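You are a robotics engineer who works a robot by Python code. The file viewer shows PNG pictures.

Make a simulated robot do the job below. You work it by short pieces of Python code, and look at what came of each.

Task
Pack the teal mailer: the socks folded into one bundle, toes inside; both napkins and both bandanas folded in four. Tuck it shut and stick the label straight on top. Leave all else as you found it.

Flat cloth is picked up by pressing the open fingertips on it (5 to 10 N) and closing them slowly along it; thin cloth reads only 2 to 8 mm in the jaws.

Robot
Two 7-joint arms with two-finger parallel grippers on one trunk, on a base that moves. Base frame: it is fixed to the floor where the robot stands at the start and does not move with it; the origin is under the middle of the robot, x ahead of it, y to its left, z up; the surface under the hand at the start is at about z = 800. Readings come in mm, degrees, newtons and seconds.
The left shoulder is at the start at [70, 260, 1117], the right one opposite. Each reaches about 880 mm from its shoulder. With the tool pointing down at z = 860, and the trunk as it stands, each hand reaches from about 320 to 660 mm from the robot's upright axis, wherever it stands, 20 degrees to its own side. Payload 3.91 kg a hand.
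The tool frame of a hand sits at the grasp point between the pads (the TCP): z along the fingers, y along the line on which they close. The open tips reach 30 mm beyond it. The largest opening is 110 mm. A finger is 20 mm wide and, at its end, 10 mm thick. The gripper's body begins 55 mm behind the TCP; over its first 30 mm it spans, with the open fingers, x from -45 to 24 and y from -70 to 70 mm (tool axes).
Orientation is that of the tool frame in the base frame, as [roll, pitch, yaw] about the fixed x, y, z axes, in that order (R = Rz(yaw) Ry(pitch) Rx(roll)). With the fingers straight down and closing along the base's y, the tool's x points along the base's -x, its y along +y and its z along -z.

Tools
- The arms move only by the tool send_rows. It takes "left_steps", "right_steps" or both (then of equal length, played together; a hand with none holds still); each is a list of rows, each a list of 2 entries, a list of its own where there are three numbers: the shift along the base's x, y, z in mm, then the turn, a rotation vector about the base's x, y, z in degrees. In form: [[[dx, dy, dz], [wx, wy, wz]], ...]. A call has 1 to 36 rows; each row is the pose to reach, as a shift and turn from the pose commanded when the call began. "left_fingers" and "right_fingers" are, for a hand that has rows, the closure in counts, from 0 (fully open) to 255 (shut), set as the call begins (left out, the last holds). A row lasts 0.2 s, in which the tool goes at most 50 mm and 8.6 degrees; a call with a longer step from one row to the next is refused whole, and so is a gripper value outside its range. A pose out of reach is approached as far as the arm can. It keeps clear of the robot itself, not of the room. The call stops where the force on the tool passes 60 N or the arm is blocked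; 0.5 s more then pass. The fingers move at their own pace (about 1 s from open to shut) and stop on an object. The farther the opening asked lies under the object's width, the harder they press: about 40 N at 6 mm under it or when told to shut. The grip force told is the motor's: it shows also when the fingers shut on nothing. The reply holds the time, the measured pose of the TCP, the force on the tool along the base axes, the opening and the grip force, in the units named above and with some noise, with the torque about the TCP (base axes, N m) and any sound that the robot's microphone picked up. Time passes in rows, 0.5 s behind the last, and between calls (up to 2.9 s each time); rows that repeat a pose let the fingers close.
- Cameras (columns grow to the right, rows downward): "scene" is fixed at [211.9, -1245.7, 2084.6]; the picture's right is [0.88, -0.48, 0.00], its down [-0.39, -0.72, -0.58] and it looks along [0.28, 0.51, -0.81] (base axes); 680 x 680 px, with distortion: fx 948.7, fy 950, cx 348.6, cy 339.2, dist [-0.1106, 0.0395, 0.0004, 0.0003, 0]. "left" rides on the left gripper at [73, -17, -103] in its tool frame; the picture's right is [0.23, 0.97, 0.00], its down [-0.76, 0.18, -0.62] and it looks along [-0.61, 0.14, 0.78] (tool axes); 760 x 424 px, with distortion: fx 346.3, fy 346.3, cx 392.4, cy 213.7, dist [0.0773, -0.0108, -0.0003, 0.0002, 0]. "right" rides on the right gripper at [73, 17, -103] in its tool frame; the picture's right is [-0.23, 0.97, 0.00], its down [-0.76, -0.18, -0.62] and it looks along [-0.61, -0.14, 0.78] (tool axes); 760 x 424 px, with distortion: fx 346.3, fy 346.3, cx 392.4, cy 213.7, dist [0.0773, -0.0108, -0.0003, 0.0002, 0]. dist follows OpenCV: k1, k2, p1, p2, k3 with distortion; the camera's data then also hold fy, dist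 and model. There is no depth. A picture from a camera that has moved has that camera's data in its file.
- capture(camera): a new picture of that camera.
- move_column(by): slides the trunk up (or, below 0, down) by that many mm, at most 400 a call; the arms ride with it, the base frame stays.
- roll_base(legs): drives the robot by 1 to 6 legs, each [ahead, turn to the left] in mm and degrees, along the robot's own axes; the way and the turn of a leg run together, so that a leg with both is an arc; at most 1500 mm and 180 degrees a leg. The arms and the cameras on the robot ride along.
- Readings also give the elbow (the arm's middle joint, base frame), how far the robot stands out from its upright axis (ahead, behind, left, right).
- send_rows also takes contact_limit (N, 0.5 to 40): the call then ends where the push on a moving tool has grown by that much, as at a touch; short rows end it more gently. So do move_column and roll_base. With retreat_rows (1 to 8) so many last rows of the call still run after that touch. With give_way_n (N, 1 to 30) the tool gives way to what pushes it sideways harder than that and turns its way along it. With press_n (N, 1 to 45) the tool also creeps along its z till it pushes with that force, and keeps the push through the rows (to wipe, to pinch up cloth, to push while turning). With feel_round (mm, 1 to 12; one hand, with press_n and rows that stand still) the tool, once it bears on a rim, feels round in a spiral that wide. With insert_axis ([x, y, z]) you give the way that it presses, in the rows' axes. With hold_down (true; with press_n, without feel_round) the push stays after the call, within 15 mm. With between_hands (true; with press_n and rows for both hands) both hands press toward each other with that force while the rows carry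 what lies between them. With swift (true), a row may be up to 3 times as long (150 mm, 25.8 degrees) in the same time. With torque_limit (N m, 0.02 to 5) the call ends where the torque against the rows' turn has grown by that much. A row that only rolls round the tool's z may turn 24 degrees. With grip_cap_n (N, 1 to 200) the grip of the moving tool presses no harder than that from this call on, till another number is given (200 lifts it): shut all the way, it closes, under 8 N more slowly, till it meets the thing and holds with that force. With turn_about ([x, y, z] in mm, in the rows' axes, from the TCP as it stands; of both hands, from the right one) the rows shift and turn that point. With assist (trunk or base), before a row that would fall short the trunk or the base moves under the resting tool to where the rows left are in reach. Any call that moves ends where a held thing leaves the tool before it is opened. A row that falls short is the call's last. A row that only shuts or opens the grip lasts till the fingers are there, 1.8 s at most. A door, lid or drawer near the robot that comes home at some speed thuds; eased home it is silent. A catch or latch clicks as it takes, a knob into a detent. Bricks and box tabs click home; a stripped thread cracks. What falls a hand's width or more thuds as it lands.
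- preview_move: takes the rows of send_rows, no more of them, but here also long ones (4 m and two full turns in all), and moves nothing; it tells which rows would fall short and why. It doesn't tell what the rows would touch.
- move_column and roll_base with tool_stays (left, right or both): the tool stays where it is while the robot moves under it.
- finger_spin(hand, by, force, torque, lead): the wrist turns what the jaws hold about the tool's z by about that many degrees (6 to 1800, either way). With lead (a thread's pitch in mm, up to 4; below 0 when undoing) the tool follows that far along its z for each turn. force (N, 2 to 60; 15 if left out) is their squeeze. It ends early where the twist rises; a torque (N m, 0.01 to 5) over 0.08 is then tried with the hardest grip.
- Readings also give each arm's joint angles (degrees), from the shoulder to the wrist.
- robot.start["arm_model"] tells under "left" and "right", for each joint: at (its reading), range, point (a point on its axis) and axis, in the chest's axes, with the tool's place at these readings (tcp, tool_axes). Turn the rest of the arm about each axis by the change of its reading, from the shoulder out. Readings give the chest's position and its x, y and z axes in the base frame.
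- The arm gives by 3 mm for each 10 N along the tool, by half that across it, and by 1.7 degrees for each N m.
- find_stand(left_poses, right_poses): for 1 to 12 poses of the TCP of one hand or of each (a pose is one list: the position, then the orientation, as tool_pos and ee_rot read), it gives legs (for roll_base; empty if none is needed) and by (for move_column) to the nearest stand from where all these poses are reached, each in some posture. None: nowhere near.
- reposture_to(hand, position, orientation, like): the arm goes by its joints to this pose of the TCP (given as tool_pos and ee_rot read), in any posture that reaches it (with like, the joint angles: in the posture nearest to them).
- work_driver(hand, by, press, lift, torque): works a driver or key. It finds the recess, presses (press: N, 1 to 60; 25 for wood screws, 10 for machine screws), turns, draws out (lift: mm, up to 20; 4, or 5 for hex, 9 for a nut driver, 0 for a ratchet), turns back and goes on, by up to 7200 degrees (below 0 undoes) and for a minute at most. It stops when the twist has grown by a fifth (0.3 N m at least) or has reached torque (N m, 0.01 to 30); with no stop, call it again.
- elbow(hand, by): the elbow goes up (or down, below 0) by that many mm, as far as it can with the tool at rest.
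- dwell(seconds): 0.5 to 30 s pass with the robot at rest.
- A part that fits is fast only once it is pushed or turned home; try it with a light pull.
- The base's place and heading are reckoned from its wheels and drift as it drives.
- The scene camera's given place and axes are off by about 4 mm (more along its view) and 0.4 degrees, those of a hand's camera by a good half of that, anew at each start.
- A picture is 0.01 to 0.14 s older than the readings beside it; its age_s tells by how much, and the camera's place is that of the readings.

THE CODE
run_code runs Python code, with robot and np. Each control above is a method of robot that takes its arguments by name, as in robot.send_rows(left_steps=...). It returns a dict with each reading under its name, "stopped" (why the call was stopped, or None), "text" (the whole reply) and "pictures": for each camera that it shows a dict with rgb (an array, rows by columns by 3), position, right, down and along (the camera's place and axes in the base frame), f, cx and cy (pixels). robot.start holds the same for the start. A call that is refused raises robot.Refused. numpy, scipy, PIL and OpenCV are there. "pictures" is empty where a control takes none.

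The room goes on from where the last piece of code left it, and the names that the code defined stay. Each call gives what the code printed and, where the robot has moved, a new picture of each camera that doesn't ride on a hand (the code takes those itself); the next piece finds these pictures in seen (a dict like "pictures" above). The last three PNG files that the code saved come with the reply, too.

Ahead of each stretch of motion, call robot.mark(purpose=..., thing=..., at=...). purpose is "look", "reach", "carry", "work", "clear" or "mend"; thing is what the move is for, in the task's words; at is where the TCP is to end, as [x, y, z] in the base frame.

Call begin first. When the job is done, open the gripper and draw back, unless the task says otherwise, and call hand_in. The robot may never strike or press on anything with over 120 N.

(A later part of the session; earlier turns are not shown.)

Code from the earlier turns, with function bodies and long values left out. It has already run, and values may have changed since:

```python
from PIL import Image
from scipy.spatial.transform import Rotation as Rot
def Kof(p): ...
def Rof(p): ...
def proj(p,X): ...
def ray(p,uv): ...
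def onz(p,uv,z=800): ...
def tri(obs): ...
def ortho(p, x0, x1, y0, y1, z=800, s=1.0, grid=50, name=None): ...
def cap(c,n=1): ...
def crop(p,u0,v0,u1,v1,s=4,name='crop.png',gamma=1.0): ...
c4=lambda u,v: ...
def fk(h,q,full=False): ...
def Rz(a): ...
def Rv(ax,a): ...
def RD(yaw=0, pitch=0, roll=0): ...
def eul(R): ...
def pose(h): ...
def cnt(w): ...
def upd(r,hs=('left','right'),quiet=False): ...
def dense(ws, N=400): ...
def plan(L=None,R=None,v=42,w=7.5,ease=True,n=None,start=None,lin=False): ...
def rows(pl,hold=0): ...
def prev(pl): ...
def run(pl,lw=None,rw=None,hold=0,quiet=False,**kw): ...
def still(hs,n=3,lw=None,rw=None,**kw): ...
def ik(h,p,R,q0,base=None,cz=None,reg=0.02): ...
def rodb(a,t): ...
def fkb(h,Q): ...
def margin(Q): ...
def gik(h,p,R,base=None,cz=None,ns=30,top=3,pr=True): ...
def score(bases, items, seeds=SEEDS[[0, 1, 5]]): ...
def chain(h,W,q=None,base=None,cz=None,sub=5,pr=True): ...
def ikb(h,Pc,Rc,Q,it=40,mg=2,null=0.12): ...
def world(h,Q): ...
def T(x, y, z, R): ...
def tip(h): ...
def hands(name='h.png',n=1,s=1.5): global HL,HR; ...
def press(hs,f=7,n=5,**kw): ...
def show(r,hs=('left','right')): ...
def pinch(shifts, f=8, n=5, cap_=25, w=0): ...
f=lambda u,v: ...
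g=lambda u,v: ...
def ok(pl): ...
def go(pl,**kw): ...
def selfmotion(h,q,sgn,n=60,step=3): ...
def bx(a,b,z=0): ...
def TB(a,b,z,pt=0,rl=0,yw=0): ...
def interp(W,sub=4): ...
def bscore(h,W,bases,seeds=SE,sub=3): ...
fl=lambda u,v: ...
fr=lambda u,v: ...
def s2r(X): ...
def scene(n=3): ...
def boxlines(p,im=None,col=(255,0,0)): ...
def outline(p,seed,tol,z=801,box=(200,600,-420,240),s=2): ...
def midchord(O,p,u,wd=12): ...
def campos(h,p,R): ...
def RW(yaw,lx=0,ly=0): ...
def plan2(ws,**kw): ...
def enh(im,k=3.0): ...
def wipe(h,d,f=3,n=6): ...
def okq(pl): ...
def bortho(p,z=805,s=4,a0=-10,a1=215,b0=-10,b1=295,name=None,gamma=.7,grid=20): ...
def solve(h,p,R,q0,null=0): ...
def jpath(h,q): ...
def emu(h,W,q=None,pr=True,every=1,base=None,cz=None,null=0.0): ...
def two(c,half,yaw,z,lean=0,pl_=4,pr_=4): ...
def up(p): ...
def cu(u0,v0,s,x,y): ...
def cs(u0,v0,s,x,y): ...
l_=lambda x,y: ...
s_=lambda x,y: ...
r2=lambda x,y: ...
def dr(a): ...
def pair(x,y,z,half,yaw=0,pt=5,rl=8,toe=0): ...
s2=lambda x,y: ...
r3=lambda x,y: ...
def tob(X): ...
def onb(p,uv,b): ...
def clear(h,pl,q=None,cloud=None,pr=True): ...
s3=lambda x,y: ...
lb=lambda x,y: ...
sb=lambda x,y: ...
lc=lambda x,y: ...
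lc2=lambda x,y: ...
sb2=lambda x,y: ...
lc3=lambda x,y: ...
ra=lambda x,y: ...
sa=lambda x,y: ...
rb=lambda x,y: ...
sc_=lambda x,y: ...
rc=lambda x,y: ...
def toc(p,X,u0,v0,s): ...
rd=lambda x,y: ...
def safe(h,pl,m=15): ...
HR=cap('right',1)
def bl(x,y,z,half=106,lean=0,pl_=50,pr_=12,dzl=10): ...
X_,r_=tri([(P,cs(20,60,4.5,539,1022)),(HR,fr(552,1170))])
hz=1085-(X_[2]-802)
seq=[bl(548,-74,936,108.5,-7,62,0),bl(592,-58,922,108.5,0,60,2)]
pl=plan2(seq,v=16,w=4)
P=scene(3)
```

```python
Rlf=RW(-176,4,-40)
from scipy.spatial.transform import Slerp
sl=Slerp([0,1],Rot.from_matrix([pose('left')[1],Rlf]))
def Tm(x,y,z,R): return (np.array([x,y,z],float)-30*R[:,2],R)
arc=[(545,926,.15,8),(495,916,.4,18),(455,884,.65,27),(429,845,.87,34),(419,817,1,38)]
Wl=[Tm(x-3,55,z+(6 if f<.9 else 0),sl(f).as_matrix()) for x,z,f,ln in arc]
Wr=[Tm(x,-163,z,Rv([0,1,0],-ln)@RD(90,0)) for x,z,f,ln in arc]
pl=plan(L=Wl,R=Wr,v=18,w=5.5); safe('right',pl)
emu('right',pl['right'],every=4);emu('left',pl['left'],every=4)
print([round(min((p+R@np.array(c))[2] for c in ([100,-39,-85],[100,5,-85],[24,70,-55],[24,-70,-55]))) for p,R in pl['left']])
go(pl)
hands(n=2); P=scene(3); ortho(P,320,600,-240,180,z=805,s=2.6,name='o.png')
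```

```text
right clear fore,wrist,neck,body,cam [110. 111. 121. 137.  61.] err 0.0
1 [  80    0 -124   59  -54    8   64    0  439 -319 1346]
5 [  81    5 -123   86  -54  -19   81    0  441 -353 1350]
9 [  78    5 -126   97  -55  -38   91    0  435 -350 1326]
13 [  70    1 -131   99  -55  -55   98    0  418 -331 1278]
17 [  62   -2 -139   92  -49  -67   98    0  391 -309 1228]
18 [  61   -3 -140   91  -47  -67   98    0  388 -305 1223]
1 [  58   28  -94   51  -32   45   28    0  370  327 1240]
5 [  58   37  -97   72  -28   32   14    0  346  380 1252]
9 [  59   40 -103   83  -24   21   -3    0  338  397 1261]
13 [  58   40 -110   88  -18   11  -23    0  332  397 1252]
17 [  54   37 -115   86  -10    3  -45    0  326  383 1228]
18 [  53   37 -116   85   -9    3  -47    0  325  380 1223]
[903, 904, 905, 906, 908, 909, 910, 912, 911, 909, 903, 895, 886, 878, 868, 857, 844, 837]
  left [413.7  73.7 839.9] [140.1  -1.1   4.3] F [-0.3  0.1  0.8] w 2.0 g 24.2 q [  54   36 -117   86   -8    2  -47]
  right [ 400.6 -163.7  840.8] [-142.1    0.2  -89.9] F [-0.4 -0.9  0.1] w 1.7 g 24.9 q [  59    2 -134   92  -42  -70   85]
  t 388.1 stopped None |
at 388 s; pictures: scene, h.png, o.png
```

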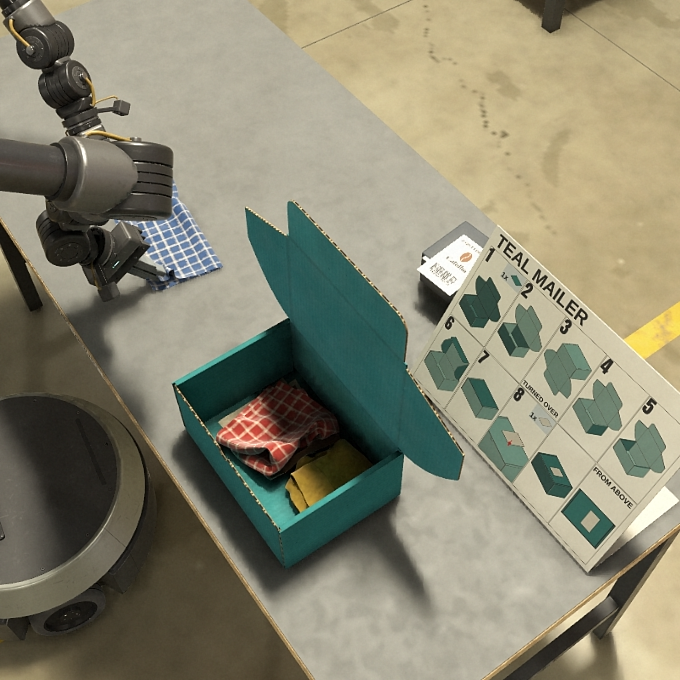

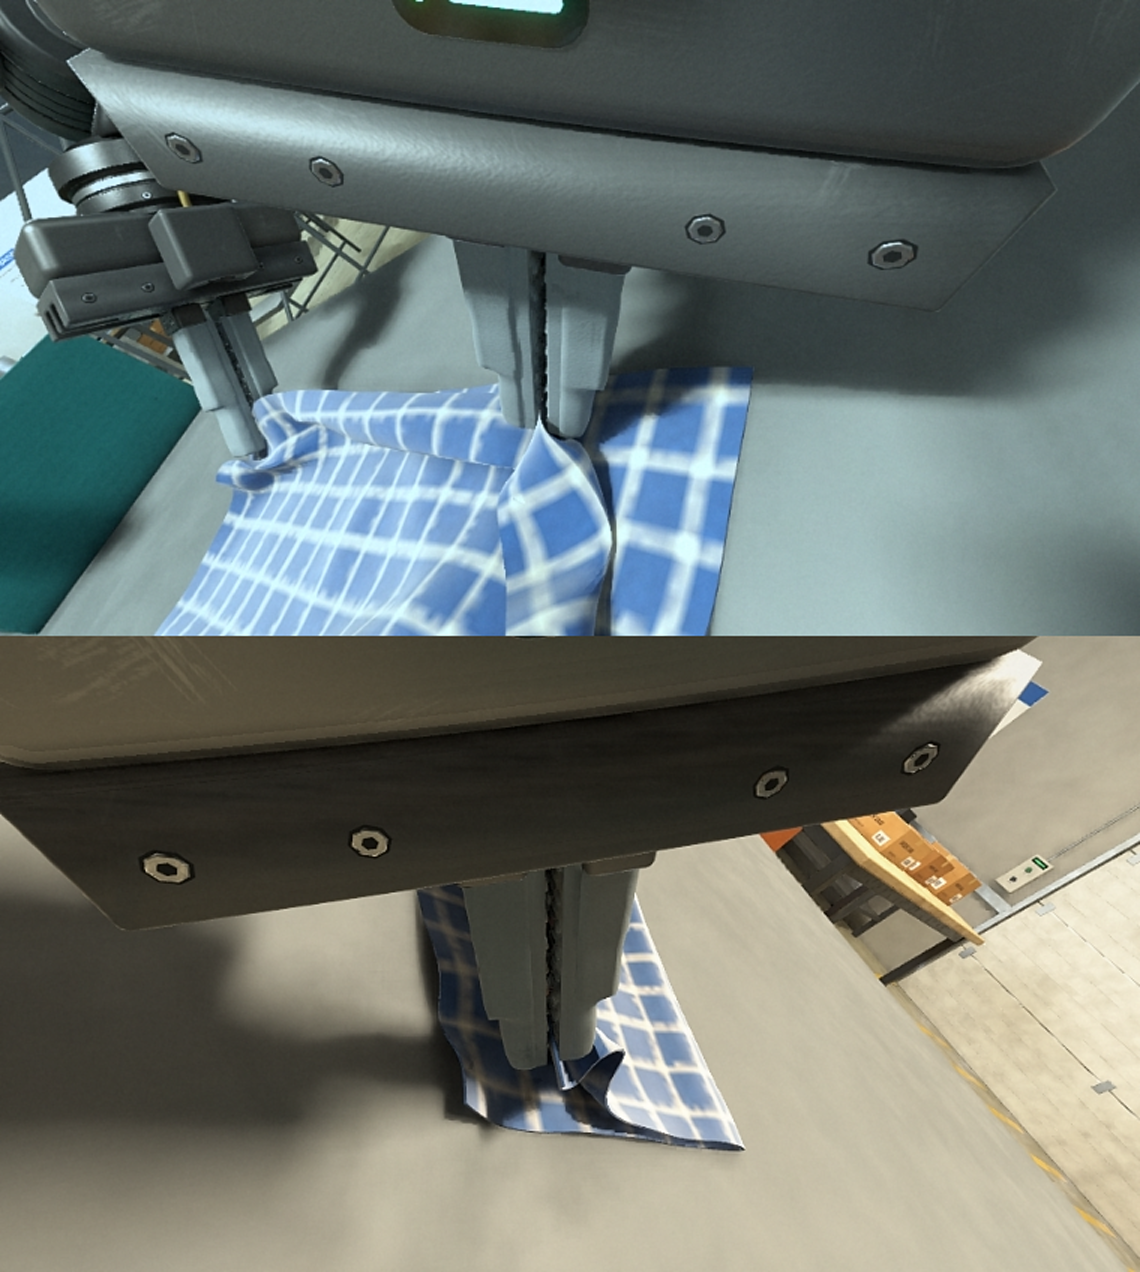

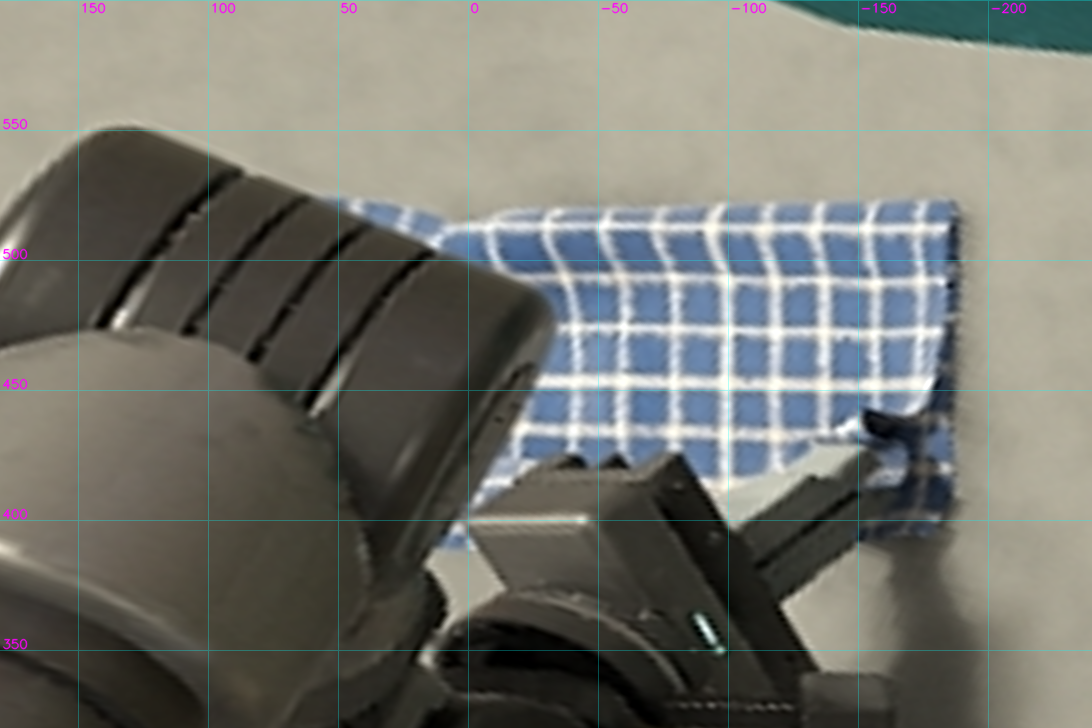

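```python
Rl2=RW(-178,3,-14)
pl=plan(L=[Tm(408,56,808,Rl2)],R=[Tm(404,-164,816,Rv([0,1,0],-38)@RD(90,-8))],v=10,w=6); go(pl)
robot.mark(purpose='work',thing='blue bandana',at=[410,125,836])
go(plan(L=[Tm(408,68,808,Rl2)],n=2),lw=26,grip_cap_n=200)
HL=cap('left',2); a=crop(up(HL),150,150,600,424,2.4,None,.8)
go(plan(L=[Tm(410,92,808.5,Rl2),Tm(411,128,808.5,Rl2),Tm(412,140,822,Rl2)],v=13))
HL=cap('left',2); b=crop(up(HL),150,150,600,424,2.4,None,.8)
Image.fromarray(np.vstack([a,b])).save('a.png')
P=scene(3); ortho(P,320,600,-240,180,z=805,s=2.6,name='o.png')
```

```text
left [407.4  63.8 838.1] [165.9  -2.8   2.4] F [0.  0.  1.3] w 2.0 g 24.2 q [  62   25 -121   92  -32  -22  -31]
  right [ 385.1 -160.   839.2] [-141.5   -6.2  -94.7] F [-0.5 -0.8  0.4] w 1.7 g 23.7 q [  46    4 -114   86  -63  -80   85]
  t 389.7 stopped None | 
  left [405.9  75.2 836.6] [166.1  -2.4   2.3] F [0.  0.  0.5] w 26.1 g 0.0 q [  62   26 -121   92  -32  -22  -32]
  t 390.5 stopped None | 
  left [410.6 147.4 850.5] [165.6  -2.1   2.3] F [0.  0.2 0.4] w 26.1 g 0.1 q [  65   36 -124   95  -28  -17  -38]
  t 392.7 stopped None |
at 393 s; pictures: scene, a.png, o.png
```

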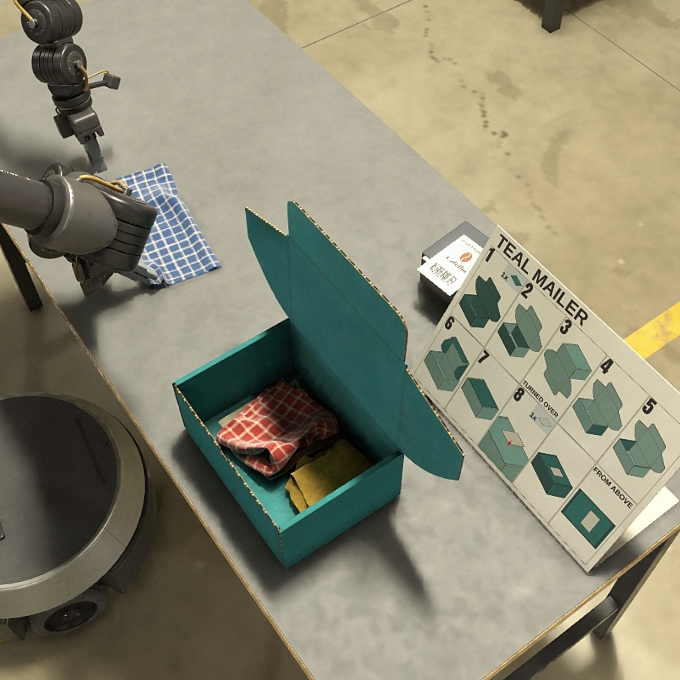

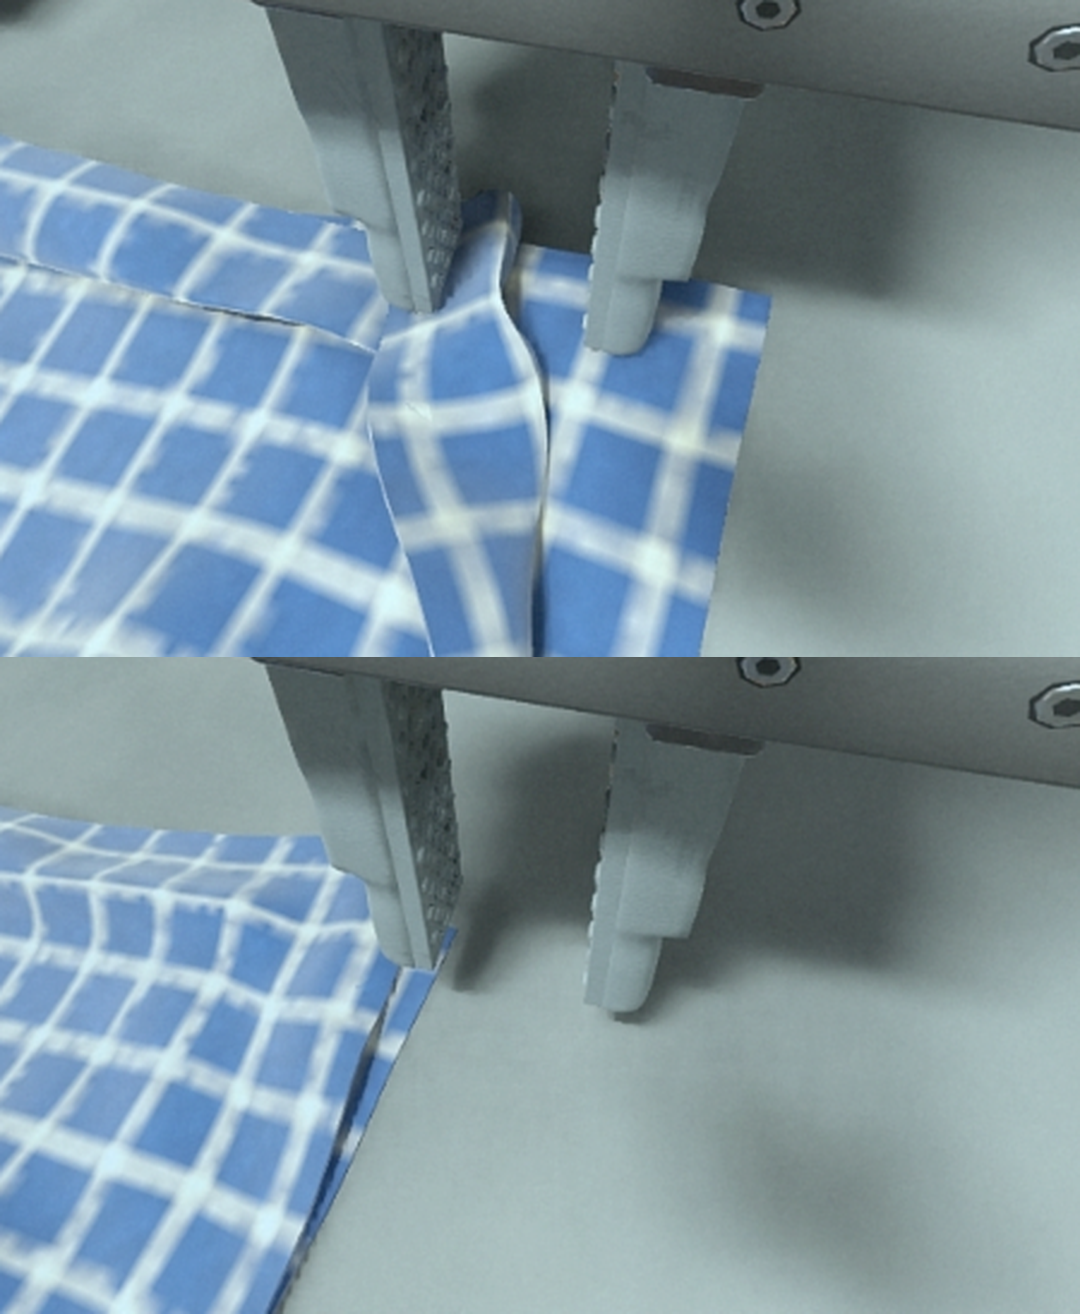

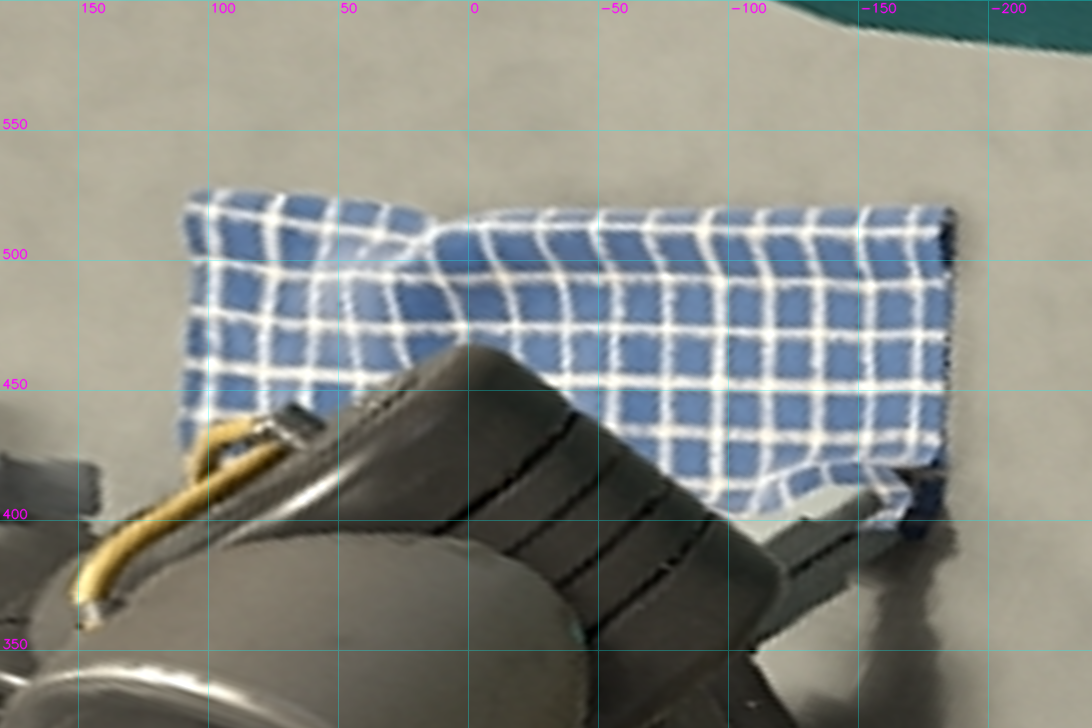

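```python
Rr0=pose('right')[1]
Wr=[Tm(384,-168,820,Rr0),Tm(368,-168,838,Rv([0,1,0],-32)@RD(88,0)),T(365,-150,865,RW(70,18,10)),T(385,-100,872,RW(35,8,12)),T(410,-58,866,RD(3,4,5))]
Wl=[Tm(412,145,835,Rl2),Tm(408,160,860,RW(-168,4,-14)),Tm(400,195,900,RW(-140,6,-14)),Tm(390,230,925,RW(-105,8,-14)),Tm(380,255,940,RW(-75,10,-14))]
pl=plan(L=Wl,R=Wr,v=30,w=8); emu('right',pl['right'],every=2);emu('left',pl['left'],every=4); print(okq(pl))
robot.mark(purpose='clear',thing='blue bandana',at=Wr[-1][0].round().tolist())
still(('right',),1,rw=16,grip_cap_n=200)
go(pl)
HR=cap('right',3); crop(up(HR),60,130,700,424,2,'a.png',.9)
P=scene(3); a=ortho(P,340,560,-220,140,z=805,s=3);b=ortho(HR,340,560,-220,140,z=805,s=3); Image.fromarray(np.vstack([a,b])).save('o.png')
```

```text
1 [  44    6 -110   88  -67  -84   86    0  322 -353 1143]
3 [  53   11 -117  103  -58  -73   88    0  359 -388 1185]
5 [  57   16 -115  108  -51  -62   90    0  371 -420 1209]
7 [  56   18 -109  108  -52  -54   98    0  367 -434 1210]
9 [  55   17 -103  104  -56  -47  111    0  367 -426 1206]
11 [  54   14  -97   99  -61  -42  125    0  368 -404 1201]
13 [  53    9  -93   91  -67  -40  140    0  370 -371 1196]
15 [  52    3  -90   81  -72  -39  153    0  370 -331 1194]
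16 [  52    1  -90   78  -73  -38  156    0  370 -320 1195]
1 [  66   37 -124   97  -29  -18  -37    0  360  383 1280]
5 [  69   48 -119  109  -34  -22  -11    0  326  441 1315]
9 [  70   56 -116  114  -37  -23   15    0  293  475 1332]
13 [  69   62 -114  117  -37  -23   40    0  262  499 1343]
16 [  69   66 -113  119  -36  -23   54    0  244  510 1348]
OK
  right [ 385.7 -159.4  839.2] [-141.7   -6.7  -94.7] F [-0.5 -1.2  0.3] w 15.8 g 0.0 q [  46    4 -113   86  -64  -80   85]
  t 393.7 stopped None | 
  left [374.8 262.3 969.3] [173.6  16.  103.8] F [0.  0.4 0.1] w 26.1 g 0.0 q [  70   65 -114  119  -36  -24   54]
  right [407.2 -60.1 897. ] [ 174.9    3.7 -177.6] F [-0.6 -0.1  0.1] w 15.8 g 0.1 q [ 53   1 -90  79 -73 -38 157]
  t 397.5 stopped None |
at 398 s; pictures: scene, a.png, o.png
```

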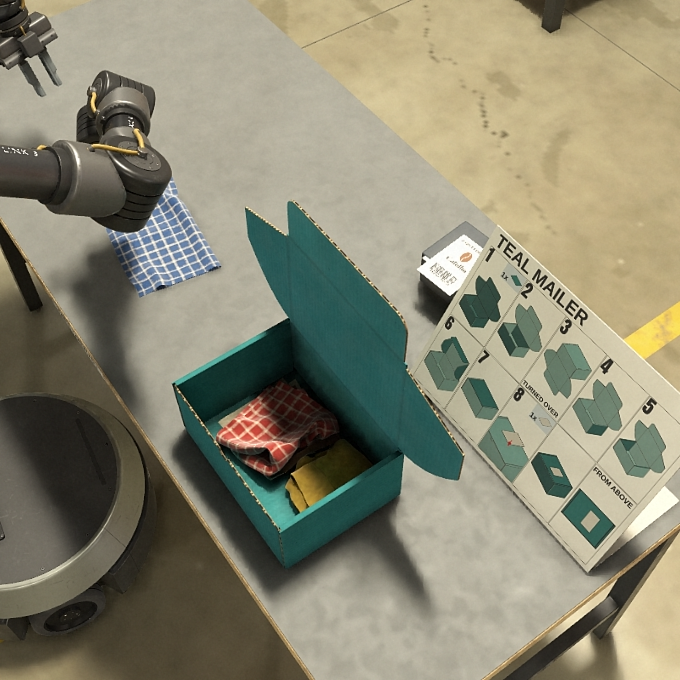

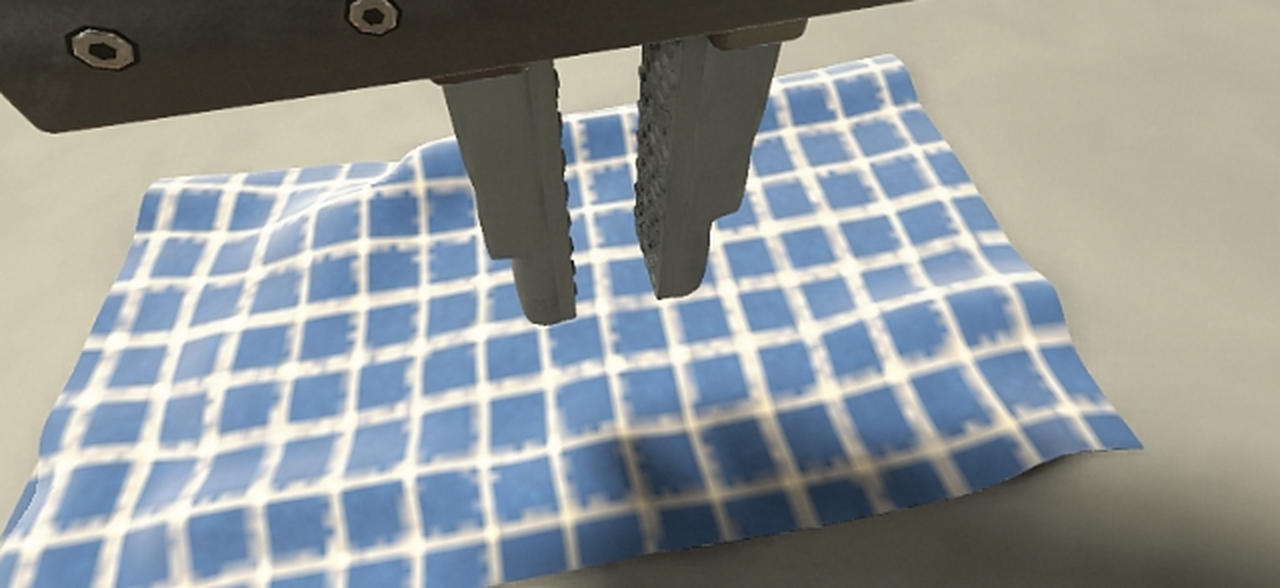

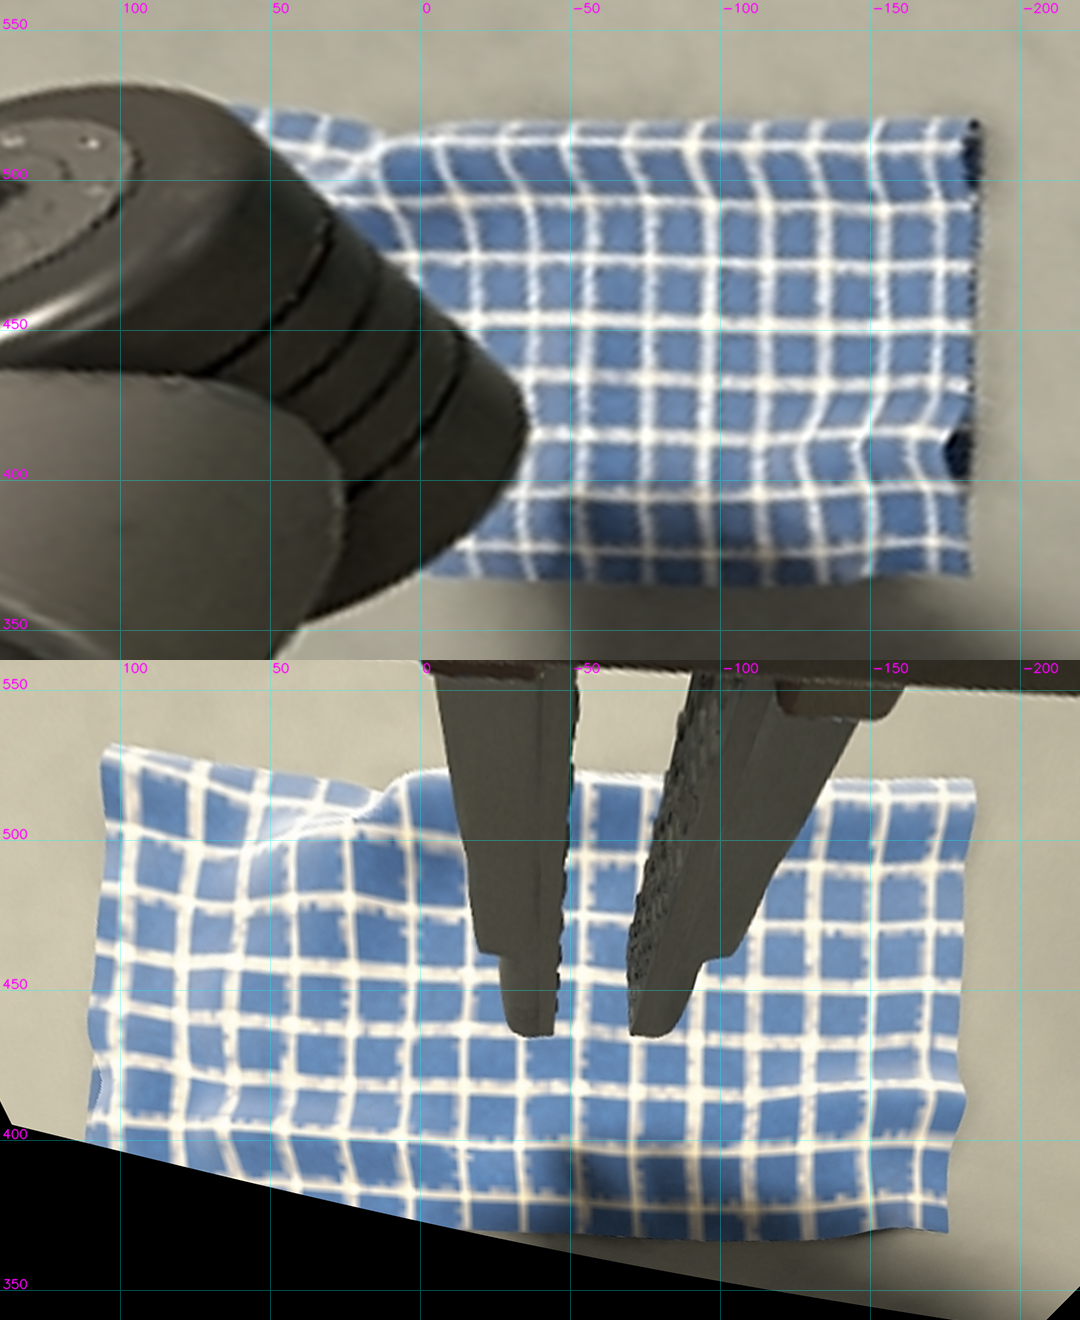

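```python
Wr=[T(442,-39,838,RD(-1,3,1)),T(447,-37,807,RD(-1.5,3,0))]
pl=plan(R=Wr,v=22); E=emu('right',pl['right'],pr=False); print(E[-1].round())
robot.mark(purpose='reach',thing='blue bandana',at=Wr[-1][0].round().tolist())
go(pl,rw=88,grip_cap_n=200)
press(('right',),8,5)
HR=cap('right',2); a=crop(up(HR),60,130,700,424,2,None)
press(('right',),8,3,rw=0,grip_cap_n=25)
HR=cap('right',2); b=crop(up(HR),60,130,700,424,2,None)
Image.fromarray(np.vstack([a,b])).save('a.png')
```

```text
[  52.  -11.  -95.   48.  -63.  -32.  144.    0.  355. -242. 1196.]
  right [446.2 -37.2 837.2] [-180.     3.2  178.7] F [-0.3  0.  -0.1] w 88.1 g 0.1 q [ 51 -10 -94  48 -63 -32 143]
  t 398.9 stopped None | 
  right [446.5 -37.5 831.5] [-179.9    3.2  178.8] F [-0.7 -1.5  8.9] w 88.1 g 0.4 q [ 51 -11 -94  46 -62 -32 142]
  t 400.1 stopped None | 
   tips [array([448.2, -37.6, 801. ])]
  right [445.7 -37.6 831.7] [179.9   3.4 179. ] F [-0.6  0.3  4.5] w 3.0 g 24.2 q [ 51 -10 -94  48 -62 -33 142]
  t 404.3 stopped None | 
   tips [array([447.5, -37.6, 801.2])]
at 404 s; pictures: scene, a.png
```

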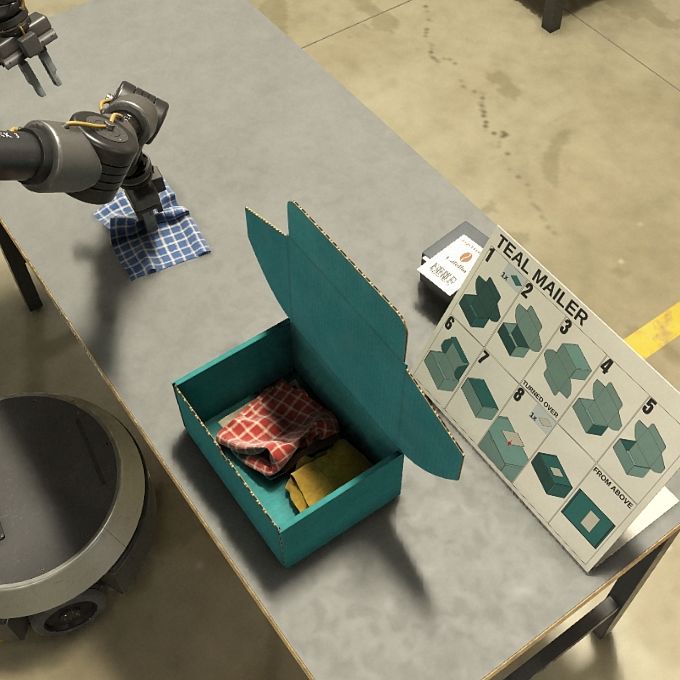

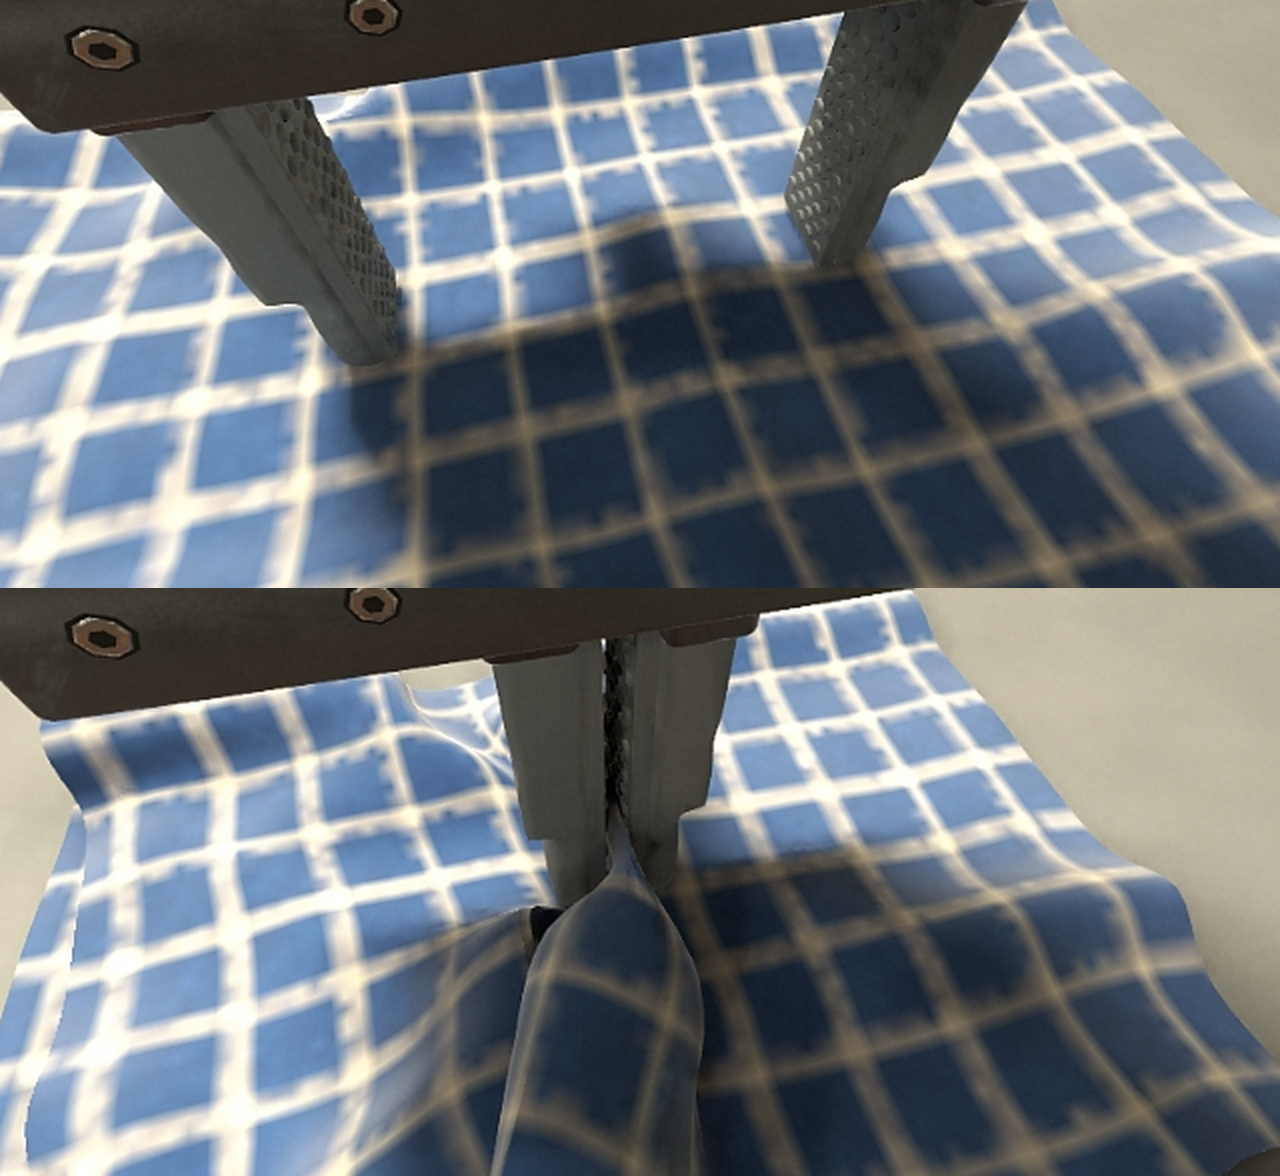

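```python
Wc=[T(444,-52,860,RD(2,3,4)),T(420,-160,950,RD(8,4,9)),TB(104,-140,1035,6,10),TB(108,-40,1060,6,10),TB(108,44,1055,5,11),TB(106,46,985,3,12)]
pl=plan(R=Wc,v=32); safe('right',pl)
robot.mark(purpose='carry',thing='blue bandana',at=TB(116,138,862,3,22)[0].round().tolist())
go(pl,hold=2)
HR=cap('right',1); crop(up(HR),60,100,700,424,2,'a.png',.8)
P=scene(1); crop(P,160,250,380,520,4.5,'b.png',.7)
```

```text
right clear fore,wrist,neck,body,cam [ 62.  59.  66.  60. 168.] err 0.0
  right [ 449.4 -499.5 1013.3] [ 168.5    2.8 -172. ] F [ 0.  -0.1  0.3] w 3.0 g 24.2 q [ 71  63 -94  98 -63  -2 114]
  t 409.0 stopped None |
at 410 s; pictures: scene, a.png, b.png
```

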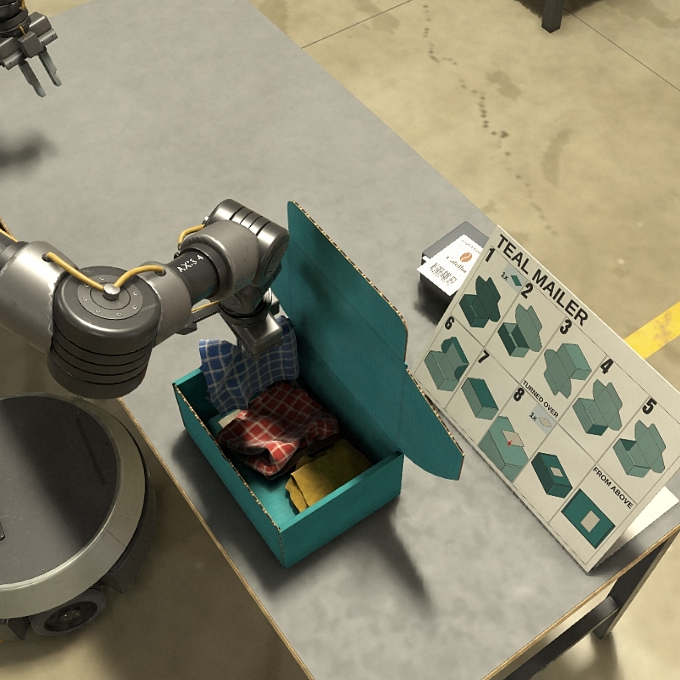

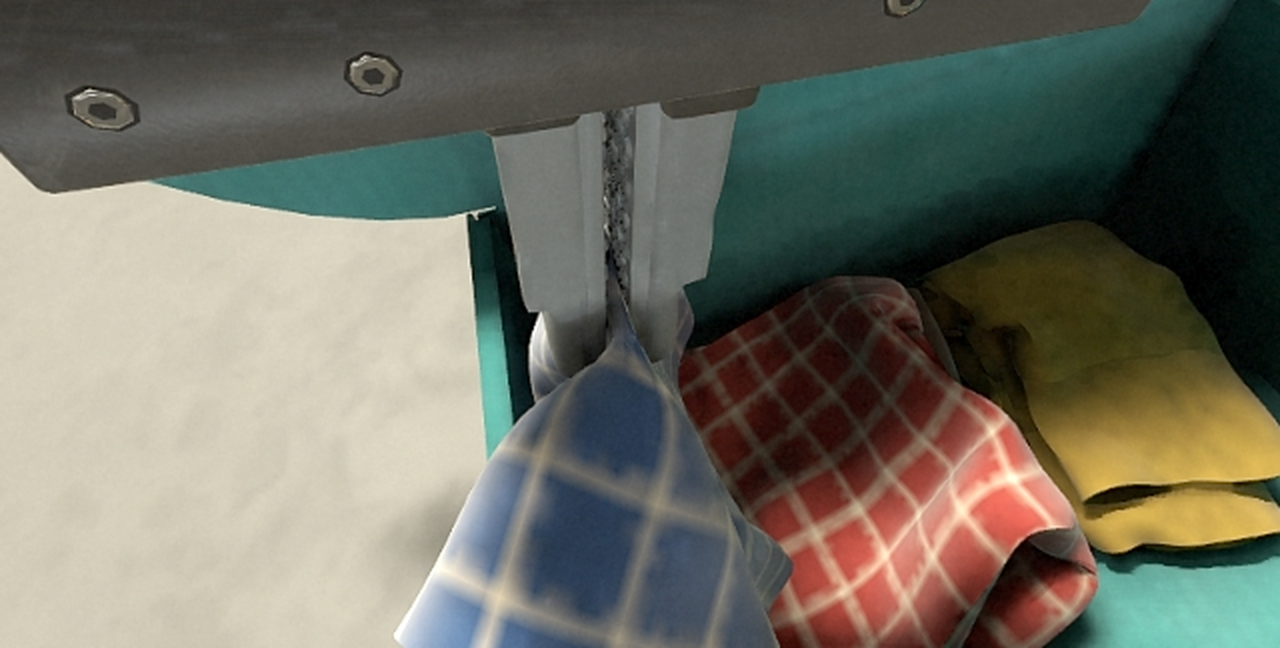

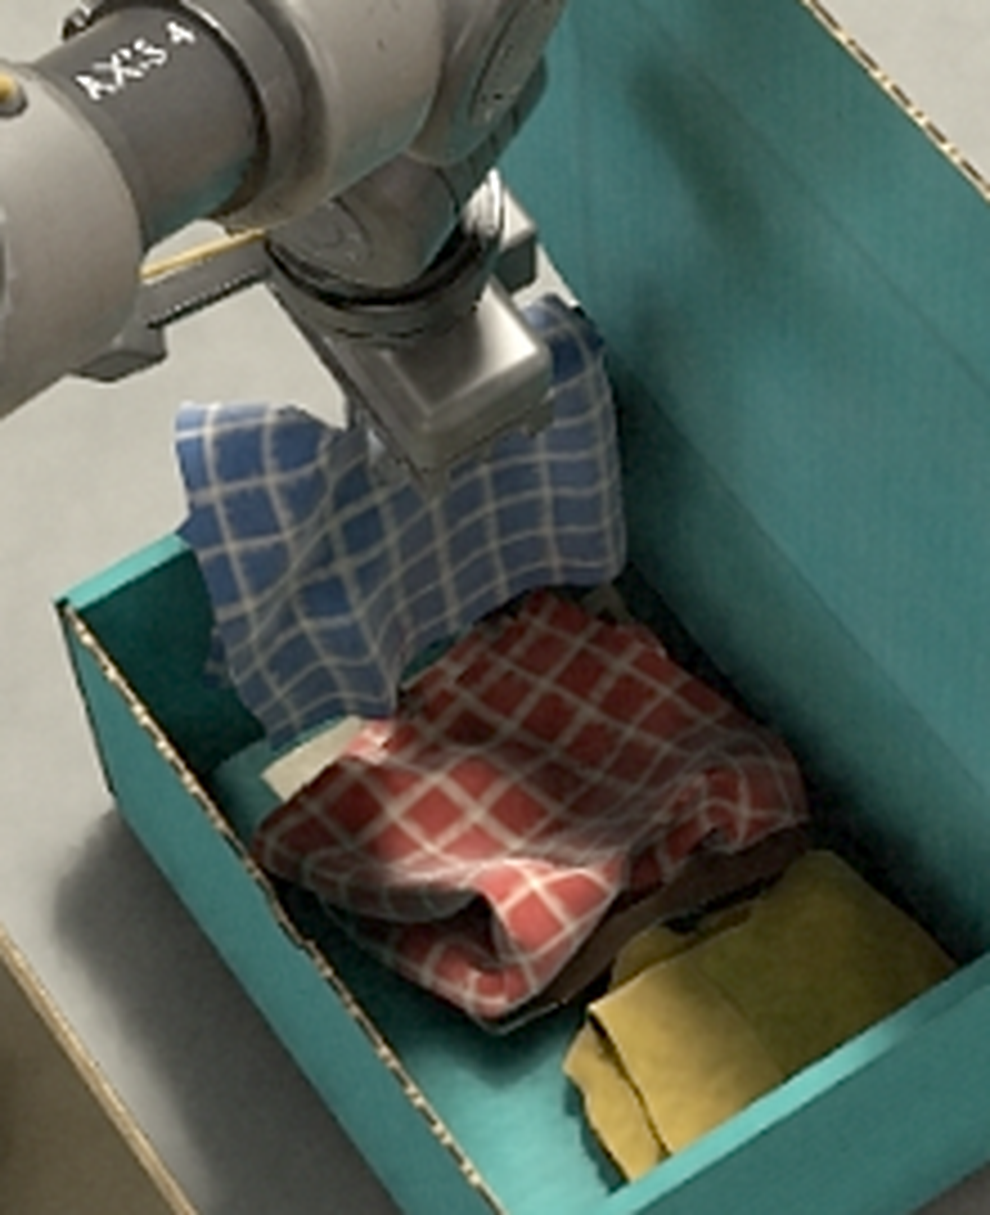

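```python
Wc=[TB(110,36,957,3,13),TB(112,47,936,3,14),TB(114,75,916,3,16),TB(116,105,891,3,19),TB(117,130,868,3,21),TB(118,146,854,3,22)]
pl=plan(R=Wc,v=18); safe('right',pl)
go(pl)
HR=cap('right',2); crop(up(HR),60,100,700,424,2,'a.png',.7)
P=scene(2); crop(P,160,250,380,520,4.5,'b.png',.7)
```

```text
right clear fore,wrist,neck,body,cam [ 42.  40.  47.  41. 149.] err 0.0
  right [ 477.2 -600.3  882.4] [ 157.8    3.2 -171.6] F [-0.1  0.5  0.4] w 3.0 g 24.4 q [  59   48 -102   42  -51   32   81]
  t 412.6 stopped None |
at 413 s; pictures: scene, a.png, b.png
```

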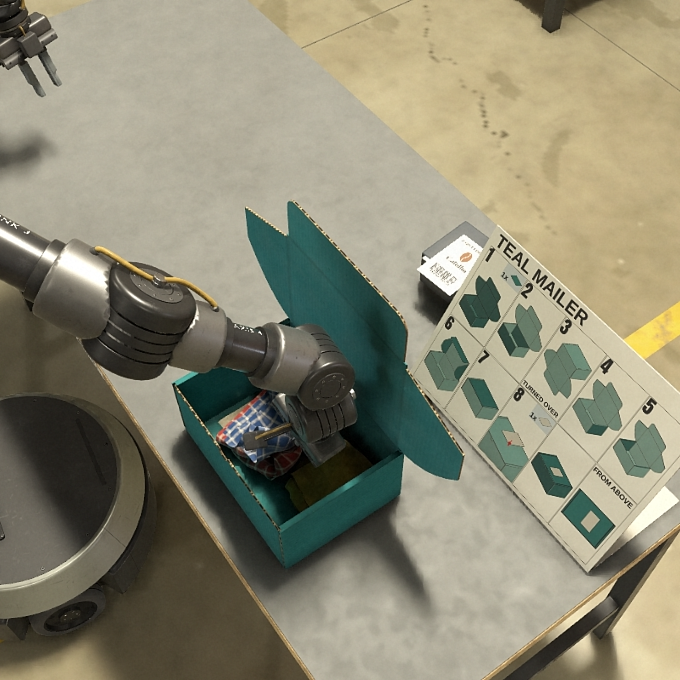

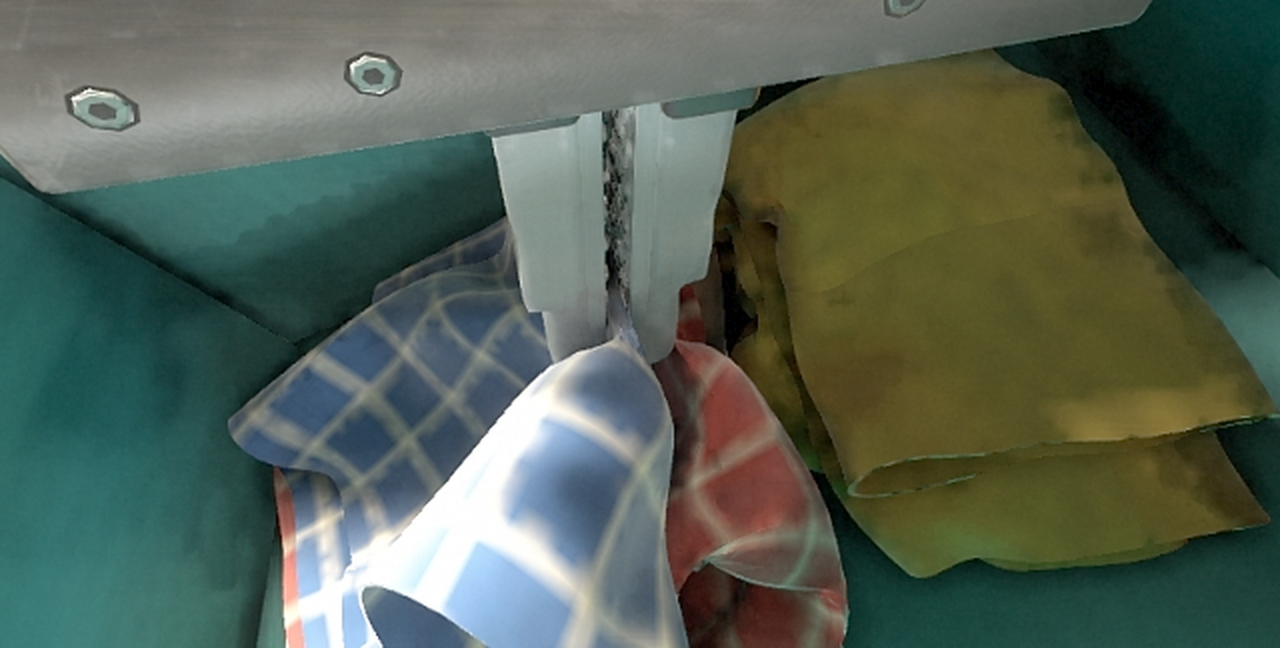

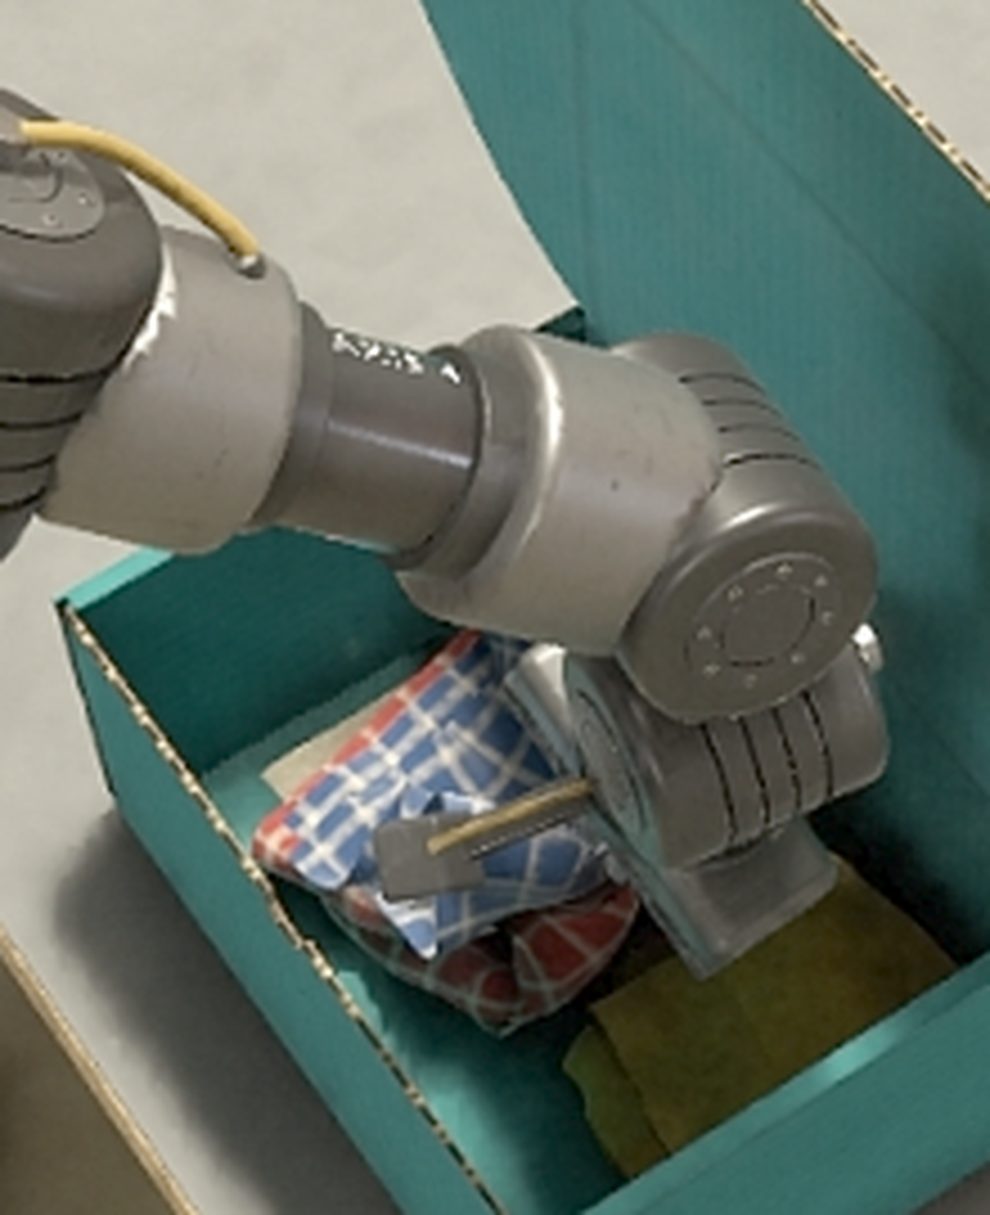

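```python
pl=plan(R=[TB(113,156,856,3,24,14)],v=10,w=6); safe('right',pl); go(pl)
HR=cap('right',2); a=crop(up(HR),160,150,600,424,2.4,None,.7)
W=[TB(98,165,860,3,22,12),TB(90,186,866,4,18,8),TB(88,186,895,6,12,4),TB(82,140,940,8,6),TB(60,95,975,10,0)]
robot.mark(purpose='clear',thing='blue bandana',at=W[-1][0].round().tolist())
still(('right',),1,rw=18,grip_cap_n=200)
pl=plan(R=W,v=22); safe('right',pl); go(pl)
HR=cap('right',3); b=crop(up(HR),160,150,600,424,2.4,None,.7); Image.fromarray(np.vstack([a,b])).save('a.png')
P=scene(5); crop(P,190,340,390,520,5.5,'b.png',.7)
```

```text
right clear fore,wrist,neck,body,cam [ 25.  27.  38.  21. 140.] err 0.0
  right [ 476.7 -612.5  883.7] [ 156.     2.8 -157.8] F [0.  0.3 0.1] w 3.0 g 24.1 q [  62   39 -122   26  -48   52   70]
  t 414.1 stopped None | 
  right [ 475.8 -612.3  883.6] [ 156.     2.8 -157.9] F [0.1 0.3 0.2] w 18.2 g 0.1 q [  62   39 -122   27  -48   52   70]
  t 414.6 stopped None | 
right clear fore,wrist,neck,body,cam [ 37.  40.  50.  34. 152.] err 0.0
  right [ 406.7 -548.6 1007. ] [ 179.7   10.2 -171.3] F [-0.1 -0.2  0.2] w 18.2 g 0.0 q [ 65  73 -93 110 -57 -20 112]
  t 417.3 stopped None |
at 417 s; pictures: scene, a.png, b.png
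```

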